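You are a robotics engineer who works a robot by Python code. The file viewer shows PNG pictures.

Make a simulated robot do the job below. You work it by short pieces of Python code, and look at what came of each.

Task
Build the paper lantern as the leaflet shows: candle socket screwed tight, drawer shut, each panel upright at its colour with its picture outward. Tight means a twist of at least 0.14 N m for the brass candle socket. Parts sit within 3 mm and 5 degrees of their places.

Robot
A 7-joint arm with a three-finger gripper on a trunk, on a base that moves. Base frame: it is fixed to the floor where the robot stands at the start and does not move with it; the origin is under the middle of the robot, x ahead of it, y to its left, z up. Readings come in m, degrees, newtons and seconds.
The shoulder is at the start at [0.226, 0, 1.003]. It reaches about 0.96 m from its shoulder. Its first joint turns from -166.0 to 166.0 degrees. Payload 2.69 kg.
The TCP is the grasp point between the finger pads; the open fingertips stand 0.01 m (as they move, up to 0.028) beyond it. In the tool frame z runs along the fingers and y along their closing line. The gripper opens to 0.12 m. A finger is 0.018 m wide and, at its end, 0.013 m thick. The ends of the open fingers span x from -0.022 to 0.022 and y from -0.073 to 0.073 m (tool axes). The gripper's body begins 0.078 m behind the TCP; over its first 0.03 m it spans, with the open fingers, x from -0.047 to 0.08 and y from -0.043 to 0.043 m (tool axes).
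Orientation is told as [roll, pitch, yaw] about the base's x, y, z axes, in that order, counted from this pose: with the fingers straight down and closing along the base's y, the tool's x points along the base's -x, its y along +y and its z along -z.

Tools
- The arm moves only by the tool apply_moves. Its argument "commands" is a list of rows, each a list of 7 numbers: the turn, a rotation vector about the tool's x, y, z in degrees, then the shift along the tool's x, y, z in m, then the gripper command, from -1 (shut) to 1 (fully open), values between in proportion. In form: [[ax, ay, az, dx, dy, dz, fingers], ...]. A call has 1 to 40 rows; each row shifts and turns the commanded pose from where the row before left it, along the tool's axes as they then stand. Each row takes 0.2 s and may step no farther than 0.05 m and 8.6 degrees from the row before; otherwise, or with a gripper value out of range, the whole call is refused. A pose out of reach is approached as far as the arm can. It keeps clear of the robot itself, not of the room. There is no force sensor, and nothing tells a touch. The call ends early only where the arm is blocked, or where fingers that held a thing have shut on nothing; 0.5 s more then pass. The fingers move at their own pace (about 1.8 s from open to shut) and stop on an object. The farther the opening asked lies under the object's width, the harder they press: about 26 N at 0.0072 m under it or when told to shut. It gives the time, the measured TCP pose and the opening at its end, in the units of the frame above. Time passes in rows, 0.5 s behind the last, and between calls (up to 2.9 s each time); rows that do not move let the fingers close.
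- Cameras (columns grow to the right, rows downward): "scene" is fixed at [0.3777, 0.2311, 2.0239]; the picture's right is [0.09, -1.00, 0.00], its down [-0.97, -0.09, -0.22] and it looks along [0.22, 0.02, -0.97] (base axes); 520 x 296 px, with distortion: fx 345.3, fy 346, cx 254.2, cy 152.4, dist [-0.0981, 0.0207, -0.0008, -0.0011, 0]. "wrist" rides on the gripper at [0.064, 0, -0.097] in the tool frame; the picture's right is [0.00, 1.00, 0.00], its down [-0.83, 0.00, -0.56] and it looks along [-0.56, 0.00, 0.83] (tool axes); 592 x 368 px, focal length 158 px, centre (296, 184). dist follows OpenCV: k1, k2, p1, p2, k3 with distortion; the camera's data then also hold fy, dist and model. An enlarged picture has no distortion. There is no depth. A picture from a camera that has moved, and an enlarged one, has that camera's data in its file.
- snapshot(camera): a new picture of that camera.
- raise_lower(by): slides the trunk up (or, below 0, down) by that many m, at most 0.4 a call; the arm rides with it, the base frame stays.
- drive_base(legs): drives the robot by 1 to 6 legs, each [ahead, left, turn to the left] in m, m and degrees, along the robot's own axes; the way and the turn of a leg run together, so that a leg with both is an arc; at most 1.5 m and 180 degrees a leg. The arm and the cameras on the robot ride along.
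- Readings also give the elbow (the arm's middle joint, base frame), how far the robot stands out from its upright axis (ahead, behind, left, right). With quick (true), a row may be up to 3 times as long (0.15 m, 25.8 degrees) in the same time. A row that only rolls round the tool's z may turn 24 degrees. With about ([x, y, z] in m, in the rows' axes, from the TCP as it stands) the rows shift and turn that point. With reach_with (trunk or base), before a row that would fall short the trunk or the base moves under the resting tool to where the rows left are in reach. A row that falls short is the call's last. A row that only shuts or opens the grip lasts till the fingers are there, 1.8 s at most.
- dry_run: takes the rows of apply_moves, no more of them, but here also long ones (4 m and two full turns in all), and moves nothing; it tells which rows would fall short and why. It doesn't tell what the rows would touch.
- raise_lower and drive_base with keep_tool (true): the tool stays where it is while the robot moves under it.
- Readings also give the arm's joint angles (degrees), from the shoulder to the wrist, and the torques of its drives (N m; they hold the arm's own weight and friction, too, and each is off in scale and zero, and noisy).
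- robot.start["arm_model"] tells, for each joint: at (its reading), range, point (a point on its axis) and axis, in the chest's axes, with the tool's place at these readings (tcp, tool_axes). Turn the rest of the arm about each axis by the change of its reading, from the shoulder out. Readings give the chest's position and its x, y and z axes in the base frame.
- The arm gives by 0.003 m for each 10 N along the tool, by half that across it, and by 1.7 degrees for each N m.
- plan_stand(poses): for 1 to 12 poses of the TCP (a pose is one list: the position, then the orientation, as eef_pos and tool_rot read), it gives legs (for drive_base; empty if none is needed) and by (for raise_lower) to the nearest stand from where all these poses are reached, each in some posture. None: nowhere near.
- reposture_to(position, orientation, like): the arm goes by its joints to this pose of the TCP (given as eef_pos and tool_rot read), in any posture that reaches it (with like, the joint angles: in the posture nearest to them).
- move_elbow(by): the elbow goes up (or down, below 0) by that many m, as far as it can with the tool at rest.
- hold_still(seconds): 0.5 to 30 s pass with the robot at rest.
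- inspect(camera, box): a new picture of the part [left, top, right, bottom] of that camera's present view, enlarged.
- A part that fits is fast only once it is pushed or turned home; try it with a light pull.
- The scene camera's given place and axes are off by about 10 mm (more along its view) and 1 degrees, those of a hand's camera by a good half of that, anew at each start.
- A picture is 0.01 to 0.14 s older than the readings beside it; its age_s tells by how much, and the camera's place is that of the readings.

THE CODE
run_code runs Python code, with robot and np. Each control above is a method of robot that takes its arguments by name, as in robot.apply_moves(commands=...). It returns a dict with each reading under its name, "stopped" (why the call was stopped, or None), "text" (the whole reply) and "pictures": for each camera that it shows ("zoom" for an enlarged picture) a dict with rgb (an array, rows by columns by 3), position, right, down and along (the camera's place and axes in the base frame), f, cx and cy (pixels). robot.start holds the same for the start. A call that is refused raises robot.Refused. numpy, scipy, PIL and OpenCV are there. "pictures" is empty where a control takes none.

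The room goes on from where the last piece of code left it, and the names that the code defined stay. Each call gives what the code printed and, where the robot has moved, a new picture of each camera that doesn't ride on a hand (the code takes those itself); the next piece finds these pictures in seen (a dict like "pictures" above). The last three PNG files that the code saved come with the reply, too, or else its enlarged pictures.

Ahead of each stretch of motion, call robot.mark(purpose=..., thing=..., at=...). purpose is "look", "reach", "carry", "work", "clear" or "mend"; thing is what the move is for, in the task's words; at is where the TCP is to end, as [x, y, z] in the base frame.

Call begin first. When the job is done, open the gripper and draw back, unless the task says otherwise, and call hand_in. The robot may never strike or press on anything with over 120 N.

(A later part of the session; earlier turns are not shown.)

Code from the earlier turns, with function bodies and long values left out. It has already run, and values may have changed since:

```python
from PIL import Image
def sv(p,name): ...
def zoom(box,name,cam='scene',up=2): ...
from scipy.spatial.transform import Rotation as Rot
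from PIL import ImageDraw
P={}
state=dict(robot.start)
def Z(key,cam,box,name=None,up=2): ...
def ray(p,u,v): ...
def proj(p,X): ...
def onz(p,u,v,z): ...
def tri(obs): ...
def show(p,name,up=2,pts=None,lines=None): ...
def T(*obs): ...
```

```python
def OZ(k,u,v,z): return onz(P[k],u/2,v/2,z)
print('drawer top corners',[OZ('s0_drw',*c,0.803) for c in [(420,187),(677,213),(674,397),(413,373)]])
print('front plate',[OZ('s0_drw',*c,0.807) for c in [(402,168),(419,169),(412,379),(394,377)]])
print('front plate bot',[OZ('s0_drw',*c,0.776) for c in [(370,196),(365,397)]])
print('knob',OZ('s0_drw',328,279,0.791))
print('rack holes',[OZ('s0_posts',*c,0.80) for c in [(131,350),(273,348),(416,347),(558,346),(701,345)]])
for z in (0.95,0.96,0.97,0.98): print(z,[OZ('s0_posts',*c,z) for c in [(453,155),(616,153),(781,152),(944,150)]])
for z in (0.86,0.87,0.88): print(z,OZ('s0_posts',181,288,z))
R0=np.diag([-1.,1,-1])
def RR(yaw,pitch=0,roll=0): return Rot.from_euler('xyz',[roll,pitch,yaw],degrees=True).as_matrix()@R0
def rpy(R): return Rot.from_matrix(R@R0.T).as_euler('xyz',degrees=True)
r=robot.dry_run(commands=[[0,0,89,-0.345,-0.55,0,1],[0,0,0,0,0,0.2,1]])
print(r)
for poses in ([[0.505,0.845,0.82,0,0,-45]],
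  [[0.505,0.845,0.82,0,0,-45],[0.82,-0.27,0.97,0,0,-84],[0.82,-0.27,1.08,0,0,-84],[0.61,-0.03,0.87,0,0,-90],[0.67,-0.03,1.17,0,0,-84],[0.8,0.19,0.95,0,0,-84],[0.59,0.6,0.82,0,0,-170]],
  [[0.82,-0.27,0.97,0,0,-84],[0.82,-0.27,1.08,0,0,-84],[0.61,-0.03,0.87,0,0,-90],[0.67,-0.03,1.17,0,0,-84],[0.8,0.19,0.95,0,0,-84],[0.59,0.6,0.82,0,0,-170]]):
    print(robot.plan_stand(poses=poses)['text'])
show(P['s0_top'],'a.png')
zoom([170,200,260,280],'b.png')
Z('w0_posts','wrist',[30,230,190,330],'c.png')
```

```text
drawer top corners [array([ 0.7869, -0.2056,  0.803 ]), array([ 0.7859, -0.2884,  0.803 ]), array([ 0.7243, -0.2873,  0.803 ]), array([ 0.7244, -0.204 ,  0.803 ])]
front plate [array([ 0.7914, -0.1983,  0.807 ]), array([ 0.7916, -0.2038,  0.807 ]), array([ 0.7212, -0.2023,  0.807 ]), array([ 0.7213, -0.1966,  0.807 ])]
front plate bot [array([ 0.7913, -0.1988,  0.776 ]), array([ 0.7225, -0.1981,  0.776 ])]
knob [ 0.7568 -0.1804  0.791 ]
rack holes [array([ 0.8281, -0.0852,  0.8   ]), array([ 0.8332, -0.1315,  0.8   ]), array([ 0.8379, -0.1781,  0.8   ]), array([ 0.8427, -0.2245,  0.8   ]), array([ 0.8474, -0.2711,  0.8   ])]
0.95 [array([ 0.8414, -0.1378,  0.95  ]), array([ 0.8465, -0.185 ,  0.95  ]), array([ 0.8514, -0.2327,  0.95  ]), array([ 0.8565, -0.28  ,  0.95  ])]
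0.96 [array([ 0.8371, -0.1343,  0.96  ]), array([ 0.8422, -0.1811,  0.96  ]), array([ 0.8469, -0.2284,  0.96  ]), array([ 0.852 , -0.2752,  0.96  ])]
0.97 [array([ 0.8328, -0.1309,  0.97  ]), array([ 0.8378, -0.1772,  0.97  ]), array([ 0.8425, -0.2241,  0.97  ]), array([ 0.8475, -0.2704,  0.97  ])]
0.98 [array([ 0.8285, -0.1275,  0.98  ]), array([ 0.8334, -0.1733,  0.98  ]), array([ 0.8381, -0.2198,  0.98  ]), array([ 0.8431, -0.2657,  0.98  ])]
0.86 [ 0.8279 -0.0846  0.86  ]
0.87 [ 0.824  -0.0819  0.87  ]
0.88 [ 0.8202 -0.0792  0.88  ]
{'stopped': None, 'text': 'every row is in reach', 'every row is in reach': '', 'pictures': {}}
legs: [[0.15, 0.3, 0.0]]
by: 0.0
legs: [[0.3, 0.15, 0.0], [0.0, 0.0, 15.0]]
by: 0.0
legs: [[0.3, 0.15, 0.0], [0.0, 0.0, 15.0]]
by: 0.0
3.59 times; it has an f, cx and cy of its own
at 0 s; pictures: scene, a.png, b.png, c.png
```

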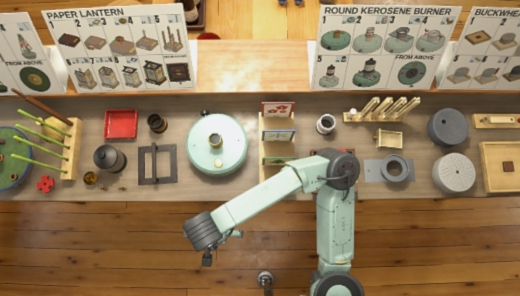

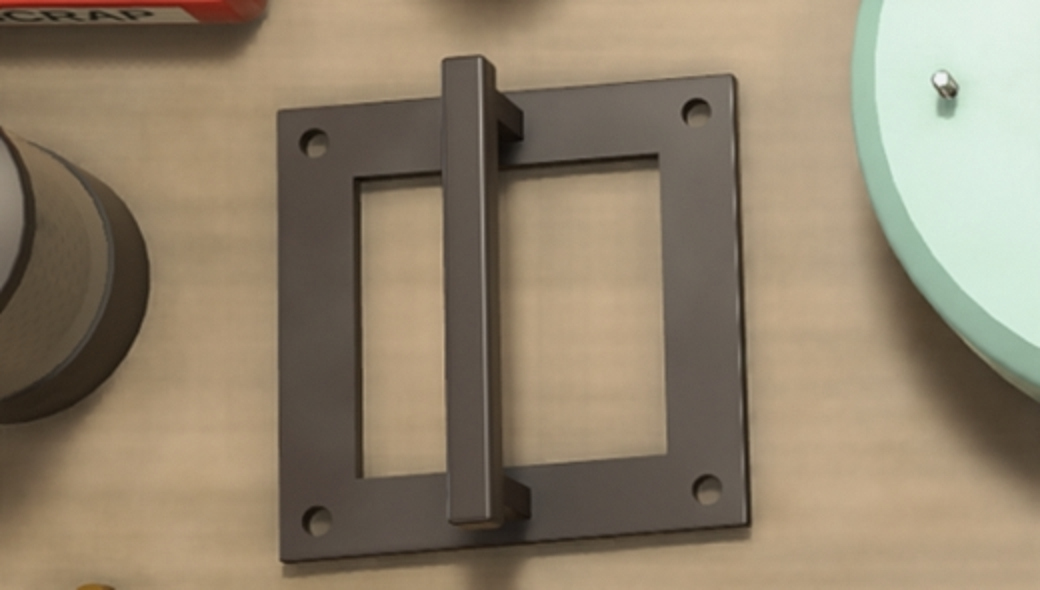

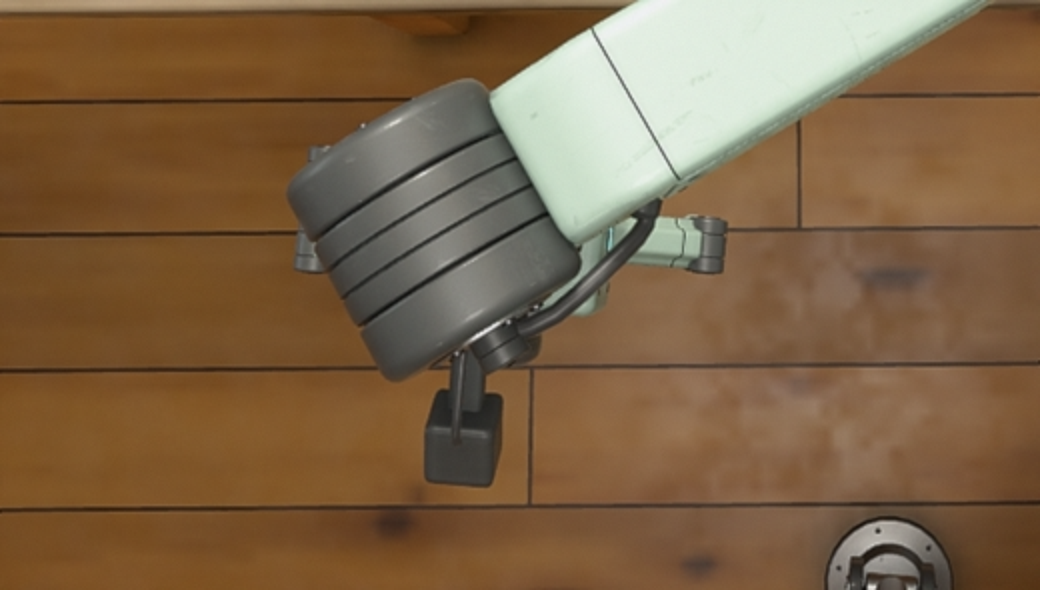

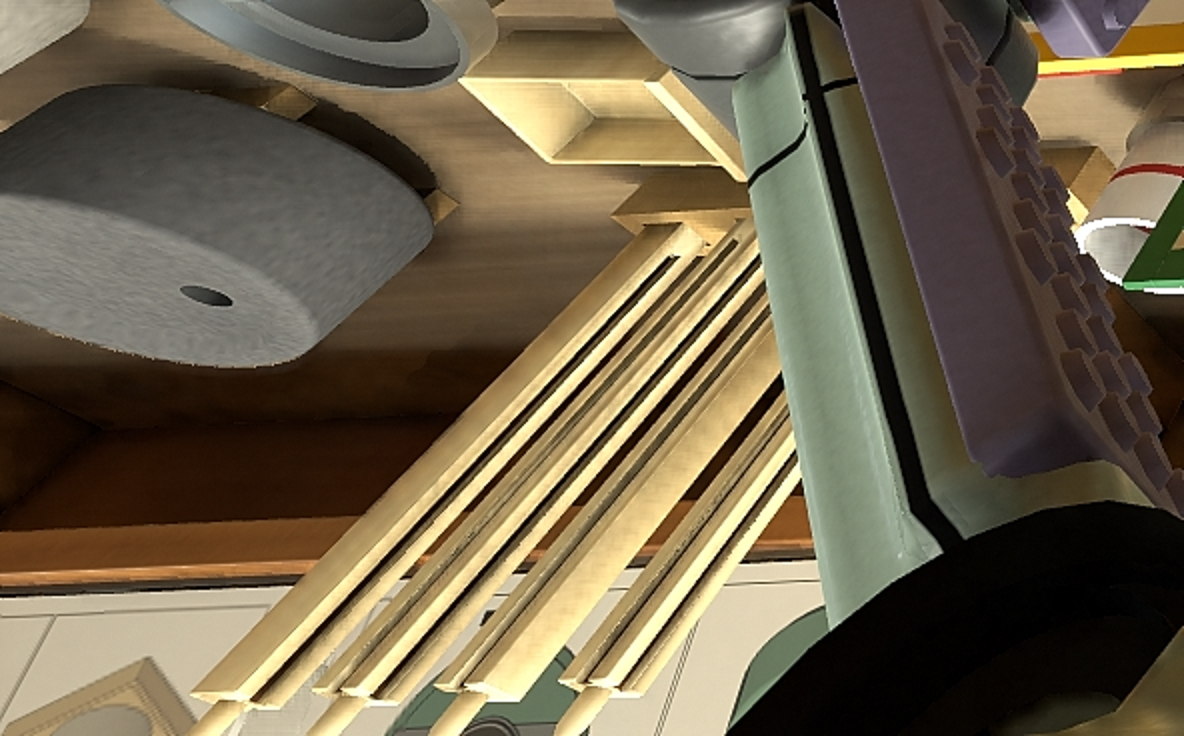

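```python
th=np.radians(5.8); ex=np.array([np.cos(th),np.sin(th),0]); ey=np.array([-np.sin(th),np.cos(th),0]); ez=np.array([0,0,1.])
def tri2(o1,o2):
    (a,d),(b,e)=[ray(P[k],u/2,v/2) for k,u,v in (o1,o2)]
    f=lambda w:np.array([w@ex,w[2]])
    s=np.linalg.solve(np.c_[f(d),-f(e)],f(b)-f(a)); return f(a)+s[0]*f(d)
print('shelf bottom',tri2(('s0_posts',600,79),('w0_posts',200,522)))
print('shelf top',tri2(('s0_posts',600,54),('w0_posts',200,567)))
p=Z('s0_edge','scene',[290,175,377,224],'a.png')
print('posts x',np.array([0.8378,-0.1772,0])@ex, 'drawer',np.array([0.755,-0.225,0])@ex,'base front',np.array([0.5412,-0.1178,0])@ex)
AM=robot.start['arm_model']
def FK(q,chest=np.array([0.126,0,1.004]),CR=np.eye(3),full=False):
    R=np.eye(3);t=np.zeros(3);pts=[];axs=[]
    for i in range(7):
        a=np.array(AM['axis'][i]);a/=np.linalg.norm(a);pt=np.array(AM['point'][i])
        pts.append(CR@(R@pt+t)+chest);axs.append(CR@R@a)
        Ri=Rot.from_rotvec(a*np.radians(q[i]-AM['at'][i])).as_matrix()
        t=R@(pt-Ri@pt)+t;R=R@Ri
    pos=CR@(R@np.array(AM['tcp'])+t)+chest;Rt=CR@R@np.array(AM['tool_axes']).T
    return (pos,Rt,np.array(pts),np.array(axs)) if full else (pos,Rt)
for q4 in (2,10,20,60,120,147):
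    q=list(AM['at']);q[3]=q4;_,_,pts,_=FK(q,full=True);print(q4,np.linalg.norm(pts[5]-pts[1]))
print(FK(state['joint angles']))
```

```text
shelf bottom [0.8713 0.8905]
shelf top [0.8722 0.908 ]
posts x 0.8156038819959406 drawer 0.7283972682995722 base front 0.5265250078099891
2 0.7211380663235449
10 0.7234270183244459
20 0.721332259510619
60 0.658838665895619
120 0.42112598946829993
147 0.2721623462837713
(array([0.3644, 0.3386, 1.0192]), array([[-1.    , -0.0004, -0.0015],
       [-0.0004,  1.    ,  0.001 ],
       [ 0.0015,  0.001 , -1.    ]]))
at 0 s; pictures: a.png
```

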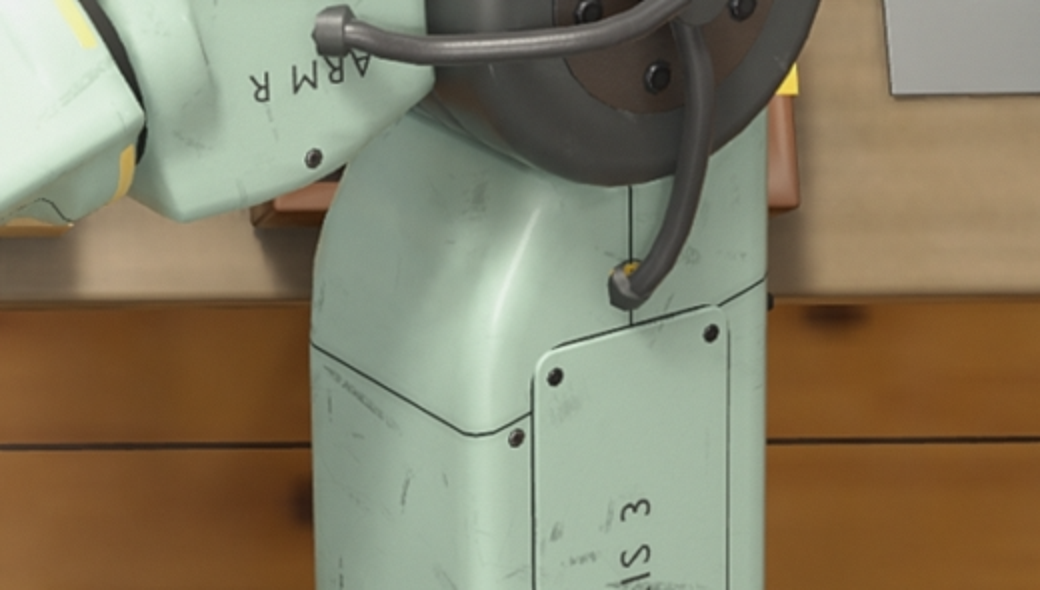

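```python
from scipy.interpolate import CubicSpline, PchipInterpolator
cmd=dict(p=np.array([0.3646,0.3388,1.0189]),R=RR(0),o=0.12,yaw=0.0,pitch=0.0,roll=0.0)
LOG=[]
def upd(r,quiet=False):
    global state
    state=dict(r); 
    LOG.append(dict(cmd={k:np.copy(v) for k,v in cmd.items()},**{k:v for k,v in r.items() if k not in('pictures','text')}))
    if not quiet:
        print('t',r['t'],'stopped',r['stopped'],'pos',r['eef_pos'],'rot',r['tool_rot'],'open',r['opening'])
        print('  err mm',(np.array(r['eef_pos'])-cmd['p'])*1000,'cmd rpy',rpy(cmd['R']))
        print('  q',r['joint angles'],'tau',r['joint torques'],'elbow',r['elbow'],'chest',r['chest position'])
def plan(wps,v=0.035,w=8.0,ease=2,c0=None):
    # wps: list of dicts with any of p,yaw,pitch,roll,o
    c=dict(cmd if c0 is None else c0);K=[np.r_[c['p'],c['yaw'],c['pitch'],c['roll'],c['o']]]
    for wp in wps:
        c.update(wp);K.append(np.r_[c['p'],c['yaw'],c['pitch'],c['roll'],c['o']])
    K=np.array(K);D=np.diff(K,axis=0)
    cost=lambda D:np.maximum(np.maximum(np.linalg.norm(D[:,:3],axis=1)/v,np.linalg.norm(D[:,3:6],axis=1)/w),np.abs(D[:,6])/0.0135)
    s=np.r_[0,np.cumsum(np.maximum(cost(D),1e-3))]
    f=PchipInterpolator(s,K);ss=np.linspace(0,s[-1],600);Q=f(ss)
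    L=np.r_[0,np.cumsum(cost(np.diff(Q,axis=0))+1e-9)]
    n=1
    while True:
        i=np.arange(n);sp=np.minimum(1,np.minimum(i+1,n-i)/(ease+1))
        if sp.sum()>=L[-1]-1e-5:break
        n+=1
    l=np.cumsum(sp)/sp.sum()*L[-1]
    return f(np.interp(l,L,ss))
def rows_of(Q,c0=None):
    c=cmd if c0 is None else c0
    p=c['p'].copy();R=c['R'].copy();rows=[]
    for q in Q:
        Rn=RR(*q[3:6]);rv=Rot.from_matrix(R.T@Rn).as_rotvec(degrees=True)
        rows.append([float(x) for x in np.r_[rv,R.T@(q[:3]-p),np.clip(q[6]/0.06-1,-1,1)]]);p=q[:3];R=Rn
    return rows
def setcmd(q): cmd.update(p=np.array(q[:3]),yaw=float(q[3]),pitch=float(q[4]),roll=float(q[5]),o=float(q[6]),R=RR(*q[3:6]))
def run(Q,quiet=False):
    for i in range(0,len(Q),40):
        q=Q[i:i+40];r=robot.apply_moves(commands=rows_of(q));setcmd(q[-1]);upd(r,quiet)
        if r['stopped']: print(r['text']);break
    return r
def go(wps,check=True,**k):
    Q=plan(wps,**k)
    if check:
        t=robot.dry_run(commands=rows_of(Q[:40]))['text']
        if 'every row is in reach' not in t: print(t);raise RuntimeError('dry run fails')
    return run(Q)
def dry(wps,**k):
    Q=plan(wps,**k);st=int(np.ceil(len(Q)/40));Q=Q[::-1][::st][::-1]
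    print(len(Q),robot.dry_run(commands=rows_of(Q))['text'])
def snap(key,name=None,up=2,pts=None):
    p=robot.snapshot(camera='wrist')['pictures']['wrist'];p['cam']='wrist';p['tcp']=np.array(state['eef_pos']);p['rot']=np.array(state['tool_rot']);p['li']=len(LOG)-1;P[key]=p;P['cur']=p
    if name: show(p,name,up,pts=pts)
    return p
upd(robot.start,True)
for k in P: P[k]['li']=0
def Z(key,cam,box,name=None,up=2,**kw):
    r=robot.inspect(camera=cam,box=[int(round(b)) for b in box])
    p=r['pictures']['zoom']; p['cam']=cam;p['li']=len(LOG)-1
    p['tcp']=np.array(state['eef_pos']);p['rot']=np.array(state['tool_rot'])
    P[key]=p
    if name: show(p,name,up,**kw)
    return p
def ZW(key,X,wid=100,name=None,**kw):
    u,v=proj(P['cur'],X) if len(X)==3 else X
    h=wid*368/592;u=np.clip(u,wid/2,592-wid/2);v=np.clip(v,h/2,368-h/2)
    return Z(key,'wrist',[u-wid/2,v-h/2,u+wid/2,v+h/2],name,**kw)
def ZS(key,X,wid=87,name=None,**kw):
    p=robot.start['pictures']['scene'];d=np.array(X)-p['position'];x=np.array([d@p['right'],d@p['down']])/(d@p['along']);r2=x@x;x=x*(1-0.0981*r2+0.0207*r2*r2)
    u=p['cx']+p['f']*x[0];v=p['cy']+p['fy']*x[1];h=wid*296/520
    return Z(key,'scene',[u-wid/2,v-h/2,u+wid/2,v+h/2],name,**kw)
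snap('w0')
ZW('w0_fL',(195,200),120);ZW('w0_fR',(400,195),160)
W1=dict(p=[0.50,0.02,0.995],yaw=-25,o=0.12)
dry([W1,dict(p=[0.66,-0.14,0.94],yaw=-65,o=0.09),dict(p=[0.75,-0.23,0.87],yaw=-90),dict(p=[0.755,-0.23,0.80])])
robot.mark(purpose='reach',thing='drawer',at=[0.755,-0.228,0.805])
r=go([W1]);print(r['text'],r['pictures'].keys())
p=snap('w1','a.png');print({k:v for k,v in p.items() if k!='rgb'})
ZW('w1_base',[0.60,-0.033,0.82],170,'b.png')
```

```text
25 every row is in reach
t 3.0 stopped None pos [0.5005, 0.0202, 0.9932] rot [-0.1, 0.3, -25.1] open 0.1202
  err mm [ 0.5  0.2 -1.8] cmd rpy [  0.   0. -25.]
  q [68.2, 106.8, -54.1, 132.1, -52.4, 102.9, -81.1] tau [1.13, 10.71, 7.56, -4.29, -0.09, -0.05, -0.11] elbow [0.3775, -0.3036, 1.1303] chest [0.126, 0.0002, 1.0045]
t: 3.0
eef_pos: [0.5005, 0.0202, 0.9932]
tool_rot: [-0.1, 0.3, -25.1]
opening: 0.1202
joint angles: [68.2, 106.8, -54.1, 132.1, -52.4, 102.9, -81.1]
joint torques: [1.13, 10.71, 7.56, -4.29, -0.09, -0.05, -0.11]
elbow: [0.3775, -0.3036, 1.1303]
joints allow a turn about the tool's z of: [40.0, -100.0]
trunk travel left (down, up): [-0.58, 0.033]
robot x, y, heading: [0.0006, -0.0025, -0.2]
stands out: [0.553, 0.306, 0.306, 0.365]
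chest position: [0.126, 0.0002, 1.0045]
chest axes: [[1.0, 0.0, 0.0], [0.0, 1.0, -0.0001], [0.0, 0.0001, 1.0]] dict_keys([])
{'position': array([0.4435, 0.0479, 1.0914]), 'right': array([ 0.4196,  0.9077, -0.0019]), 'down': array([ 0.7579, -0.3493,  0.5509]), 'along': array([ 0.4994, -0.2326, -0.8346]), 'f': 158.3, 'cx': 296.0, 'cy': 184.0, 'age_s': 0.055, 'cam': 'wrist', 'tcp': array([0.5005, 0.0202, 0.9932]), 'rot': array([ -0.1,   0.3, -25.1]), 'li': 1}
at 3 s; pictures: scene, a.png, b.png
```

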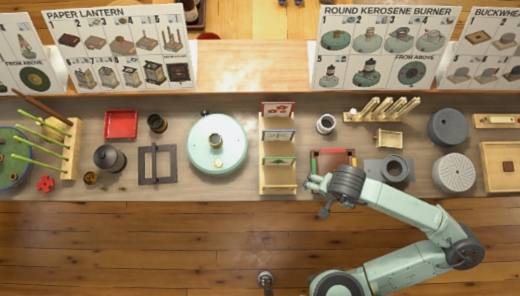

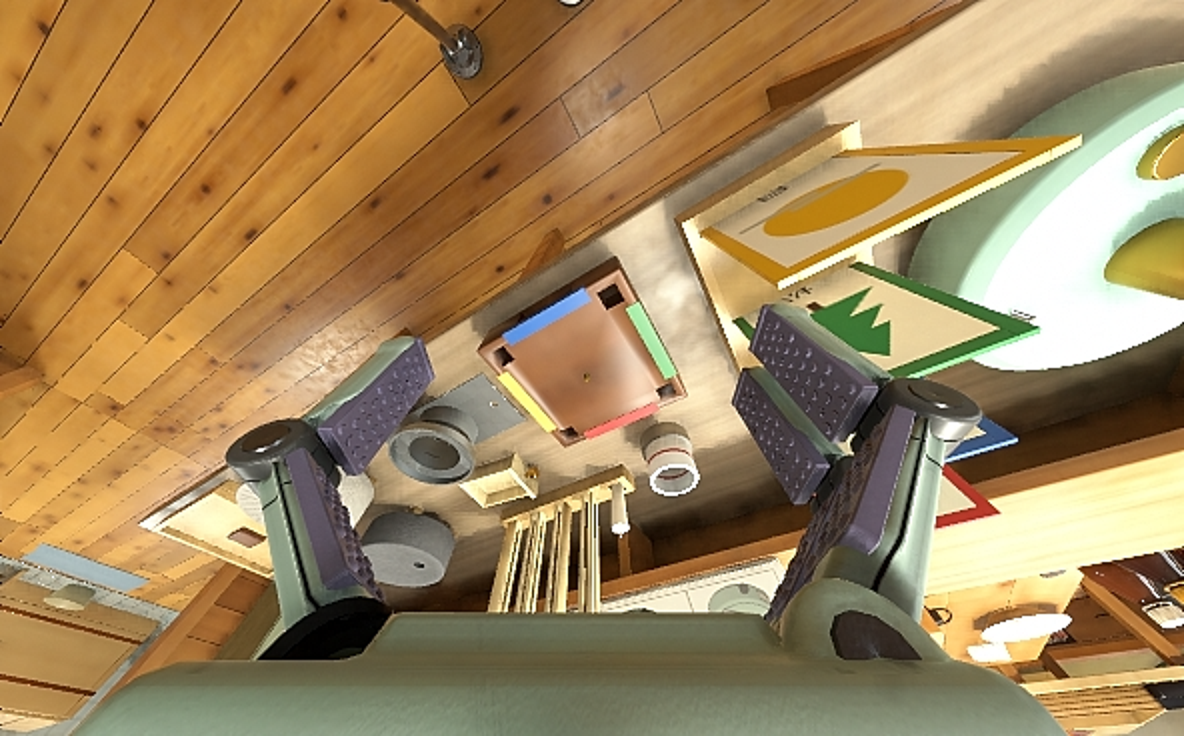

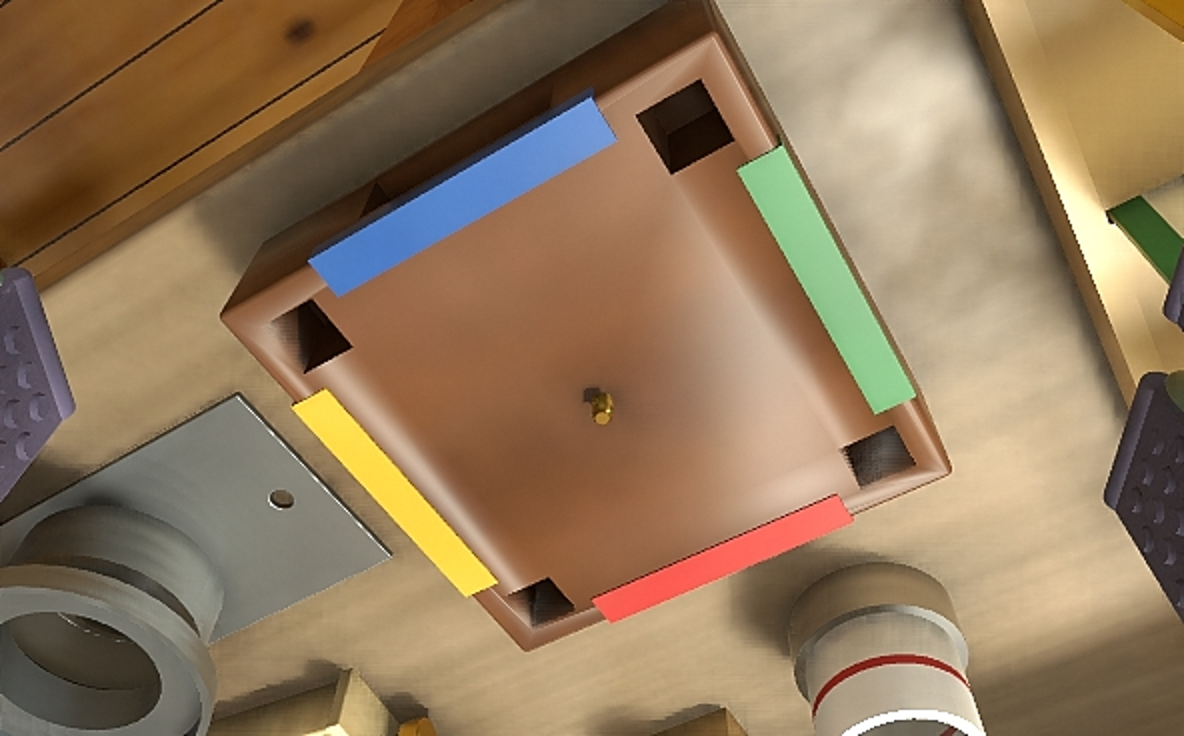

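```python
def camR(p): 
    R=np.c_[p['right'],p['down'],p['along']];U,_,V=np.linalg.svd(R);return U@V
def cmp(k):
    p=P[k];L=LOG[p['li']]
    fp,fR=FK(L['joint angles'],np.array(L['chest position']),np.array(L['chest axes']).T)
    eR=RR(L['tool_rot'][2],L['tool_rot'][1],L['tool_rot'][0])
    for n,(pp,R) in dict(read=(np.array(L['eef_pos']),eR),fk=(fp,fR),cmd=(L['cmd']['p'],L['cmd']['R'])).items():
        print(k,n,pp,rpy(R),'cam in tool',R.T@(p['position']-pp),Rot.from_matrix(R.T@camR(p)).as_euler('xyz',degrees=True))
cmp('w0');cmp('w1')
def tiles(pre,wid=130):
    h=wid*368/592
    for i,u in enumerate(np.linspace(wid/2,592-wid/2,6)):
        for j,v in enumerate(np.linspace(h/2,315-h/2,5)):
            ZW(f'{pre}_t{i}{j}',(u,v),wid)
import time;t0=time.time()
ZW('w1_b',[0.605,-0.033,0.82],160)
ZW('w1_bf',(278,153),100,'a.png')
ZW('w1_drw',(275,245),110,'b.png')
ZW('w1_pan',(440,130),230)
ZW('w1_pan2',(480,230),100)
ZS('s1_base',[0.63,-0.03,0.827],87,'c.png')
ZS('s1_pan',[0.56,0.17,0.9],100)
print(time.time()-t0)
```

```text
w0 read [0.3646 0.3394 1.0186] [-0.1  0.1  0.1] cam in tool [ 0.0636 -0.0008 -0.0957] [-33.7426   0.0947  89.898 ]
w0 fk [0.3644 0.3387 1.0192] [0.0581 0.0878 0.0202] cam in tool [ 0.0634  0.0001 -0.0951] [-33.73    -0.0636  89.8183]
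w0 cmd [0.3646 0.3388 1.0189] [0. 0. 0.] cam in tool [ 0.0634 -0.0001 -0.0955] [-33.6424  -0.0052  89.798 ]
w1 read [0.5005 0.0202 0.9932] [ -0.1   0.3 -25.1] cam in tool [ 0.0639  0.0007 -0.0979] [-33.7299  -0.0089  89.7123]
w1 fk [0.501  0.0211 0.994 ] [ -0.0782   0.2794 -25.0954] cam in tool [ 0.0639 -0.0002 -0.0971] [-33.7092  -0.0305  89.7168]
w1 cmd [0.5   0.02  0.995] [  0.   0. -25.] cam in tool [ 0.063   0.0014 -0.0964] [-33.4294  -0.1073  89.8117]
4.895509481430054
at 3 s; pictures: a.png, b.png, c.png
```

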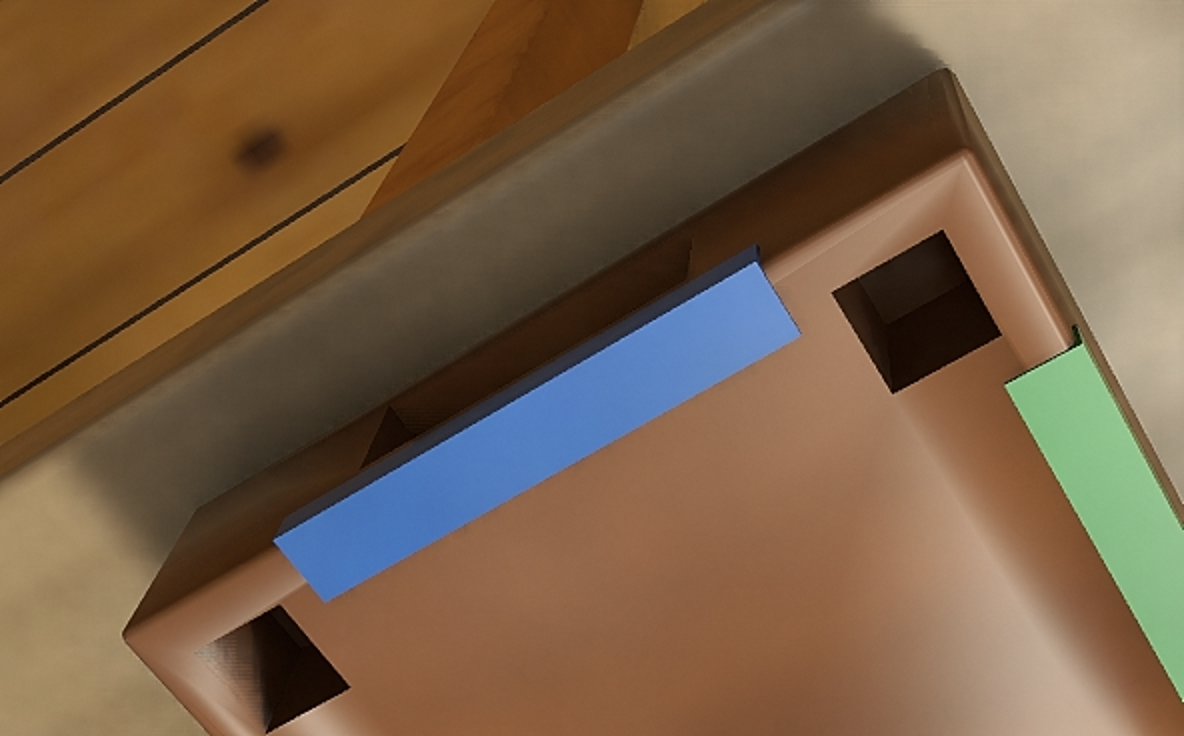

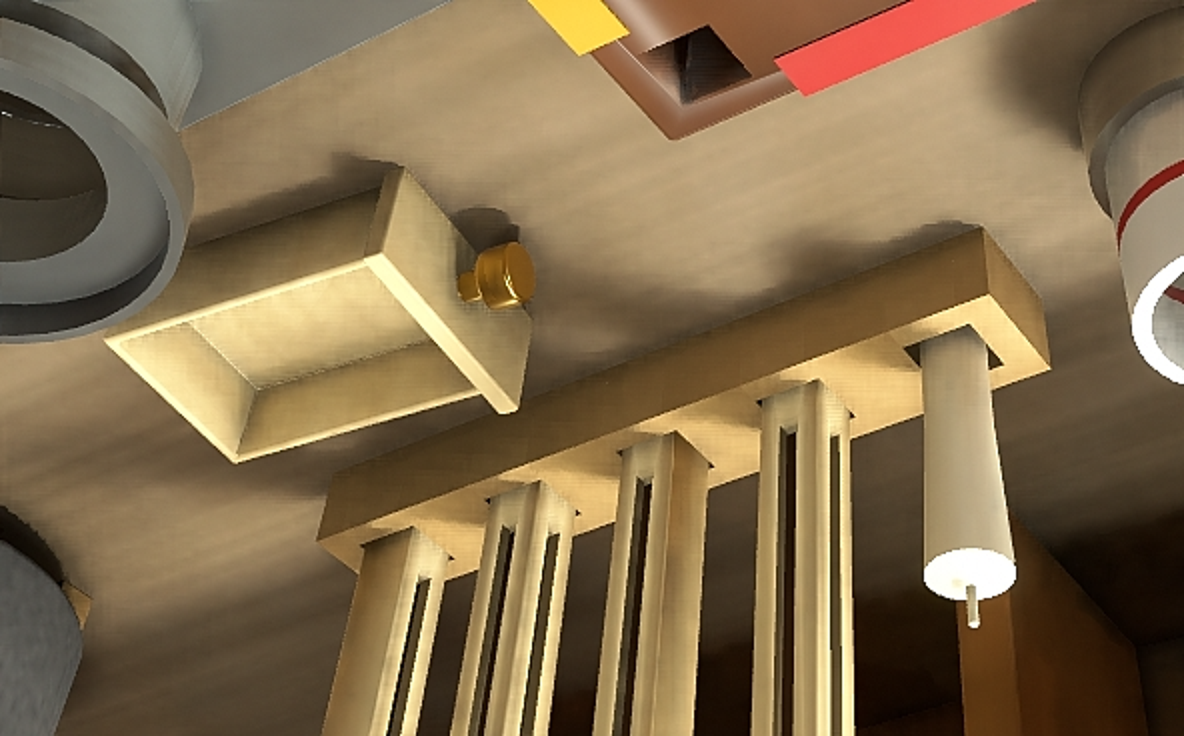

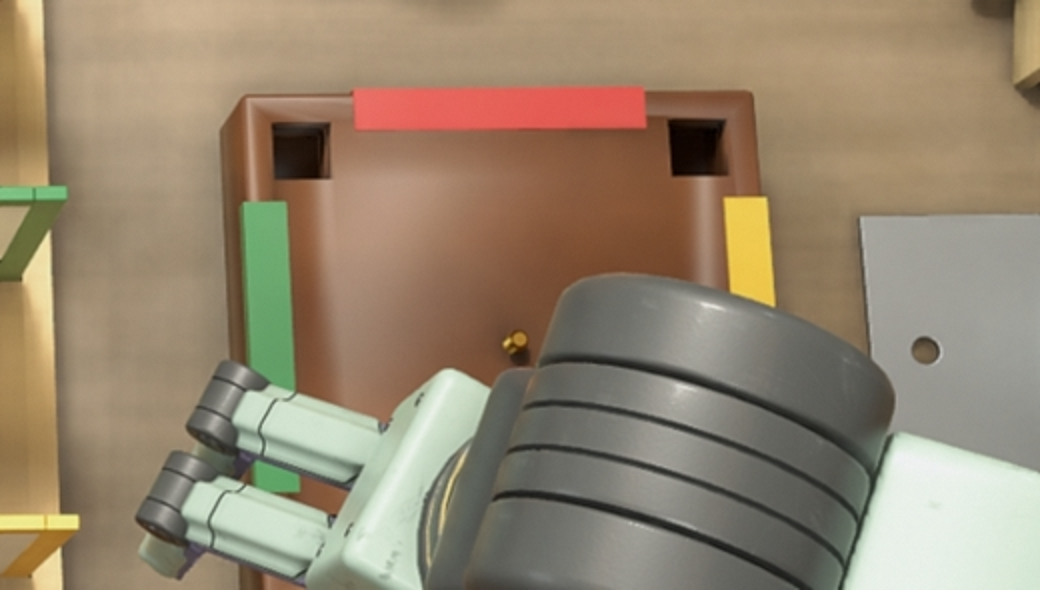

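```python
r=go([dict(p=[0.68,-0.16,0.925],yaw=-72,o=0.09)])
snap('w2','a.png');cmp('w2')
ZW('w2_b',[0.605,-0.033,0.83],330,'b.png')
ZW('w2_drw',[0.77,-0.22,0.79],150,'c.png')
```

```text
t 5.5 stopped None pos [0.6805, -0.1604, 0.9231] rot [-0.2, 0.3, -72.0] open 0.0914
  err mm [ 0.5 -0.4 -1.9] cmd rpy [  0.   0. -72.]
  q [73.0, 105.7, -79.4, 102.0, -72.0, 96.9, -76.5] tau [1.44, 15.74, 10.26, -1.7, -0.13, -0.1, -0.16] elbow [0.3602, -0.32, 1.106] chest [0.1271, -0.0002, 1.0025]
w2 read [ 0.6805 -0.1604  0.9231] [ -0.2   0.3 -72. ] cam in tool [ 0.0632 -0.0005 -0.0963] [-33.6709   0.0299  89.7678]
w2 fk [ 0.681  -0.1615  0.9235] [ -0.257    0.272  -71.9501] cam in tool [ 0.0644 -0.0007 -0.0959] [-33.6428   0.0872  89.8177]
w2 cmd [ 0.68  -0.16   0.925] [  0.   0. -72.] cam in tool [ 0.0622  0.0002 -0.0947] [-33.37    -0.1689  89.7669]
at 5 s; pictures: scene, a.png, b.png, c.png
```

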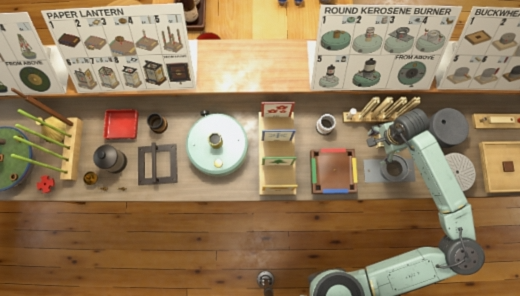

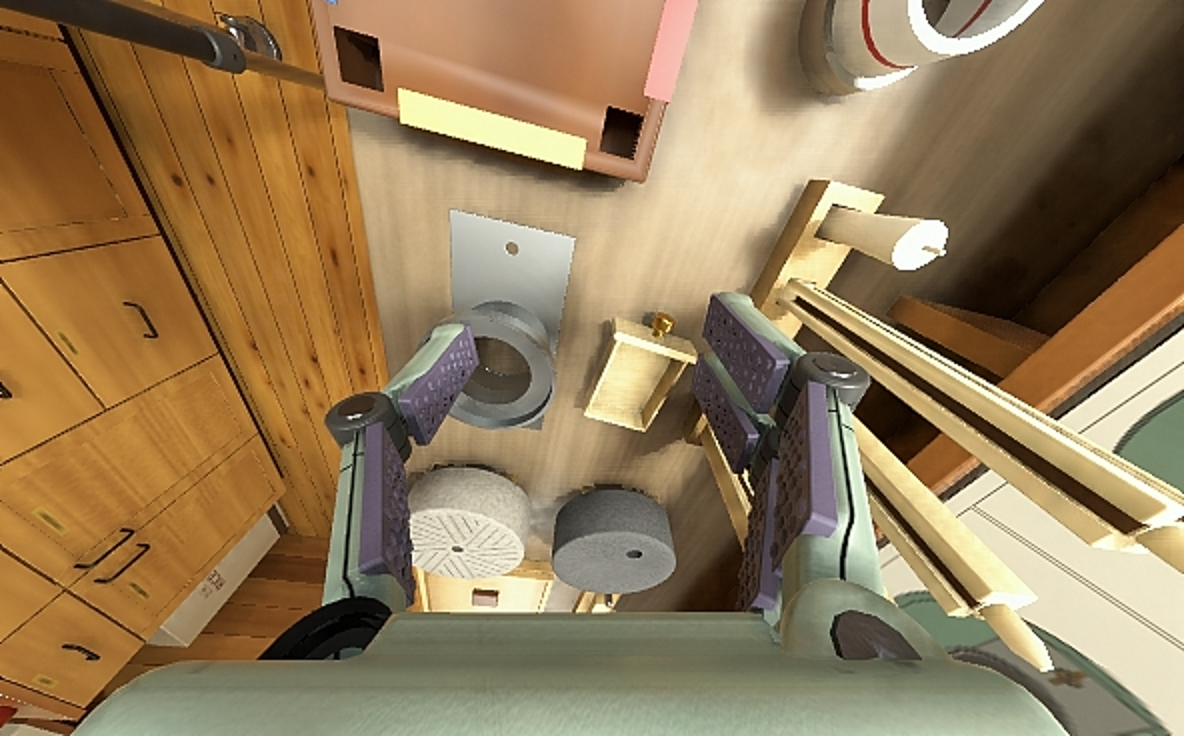

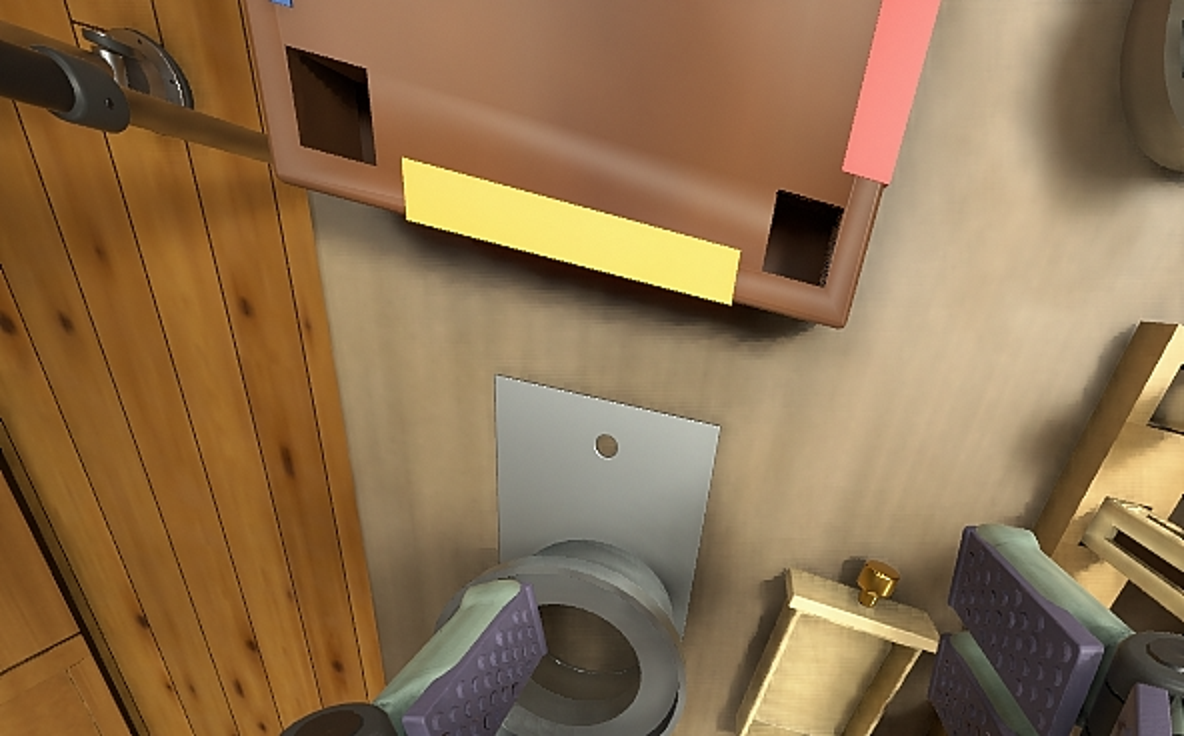

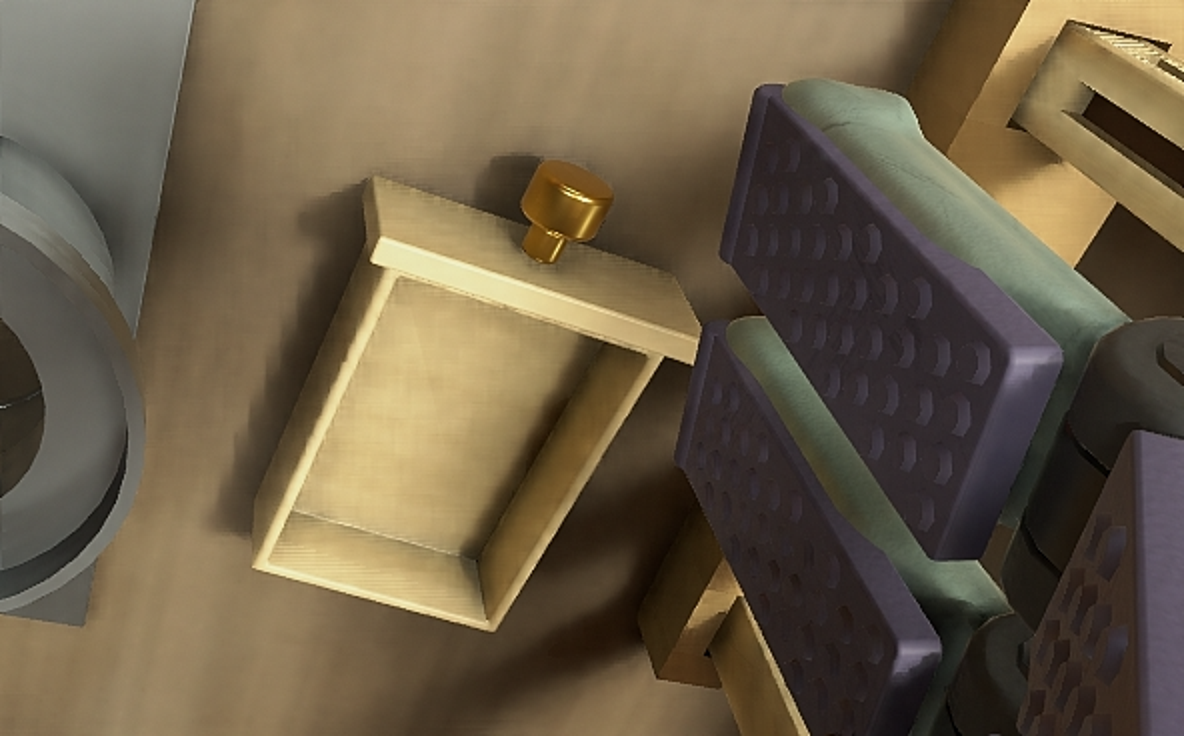

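```python
ZS('s2_base',[0.61,-0.045,0.827],92,'a.png')
ZW('w2_cand',(430,125),130,'b.png')
ZW('w2_fL',(218,195),110);ZW('w2_fR',(375,190),160);ZW('w2_ptop',(520,280),180)
show(P['w1_b'],'c.png')
```

```text
at 5 s; pictures: a.png, b.png, c.png
```

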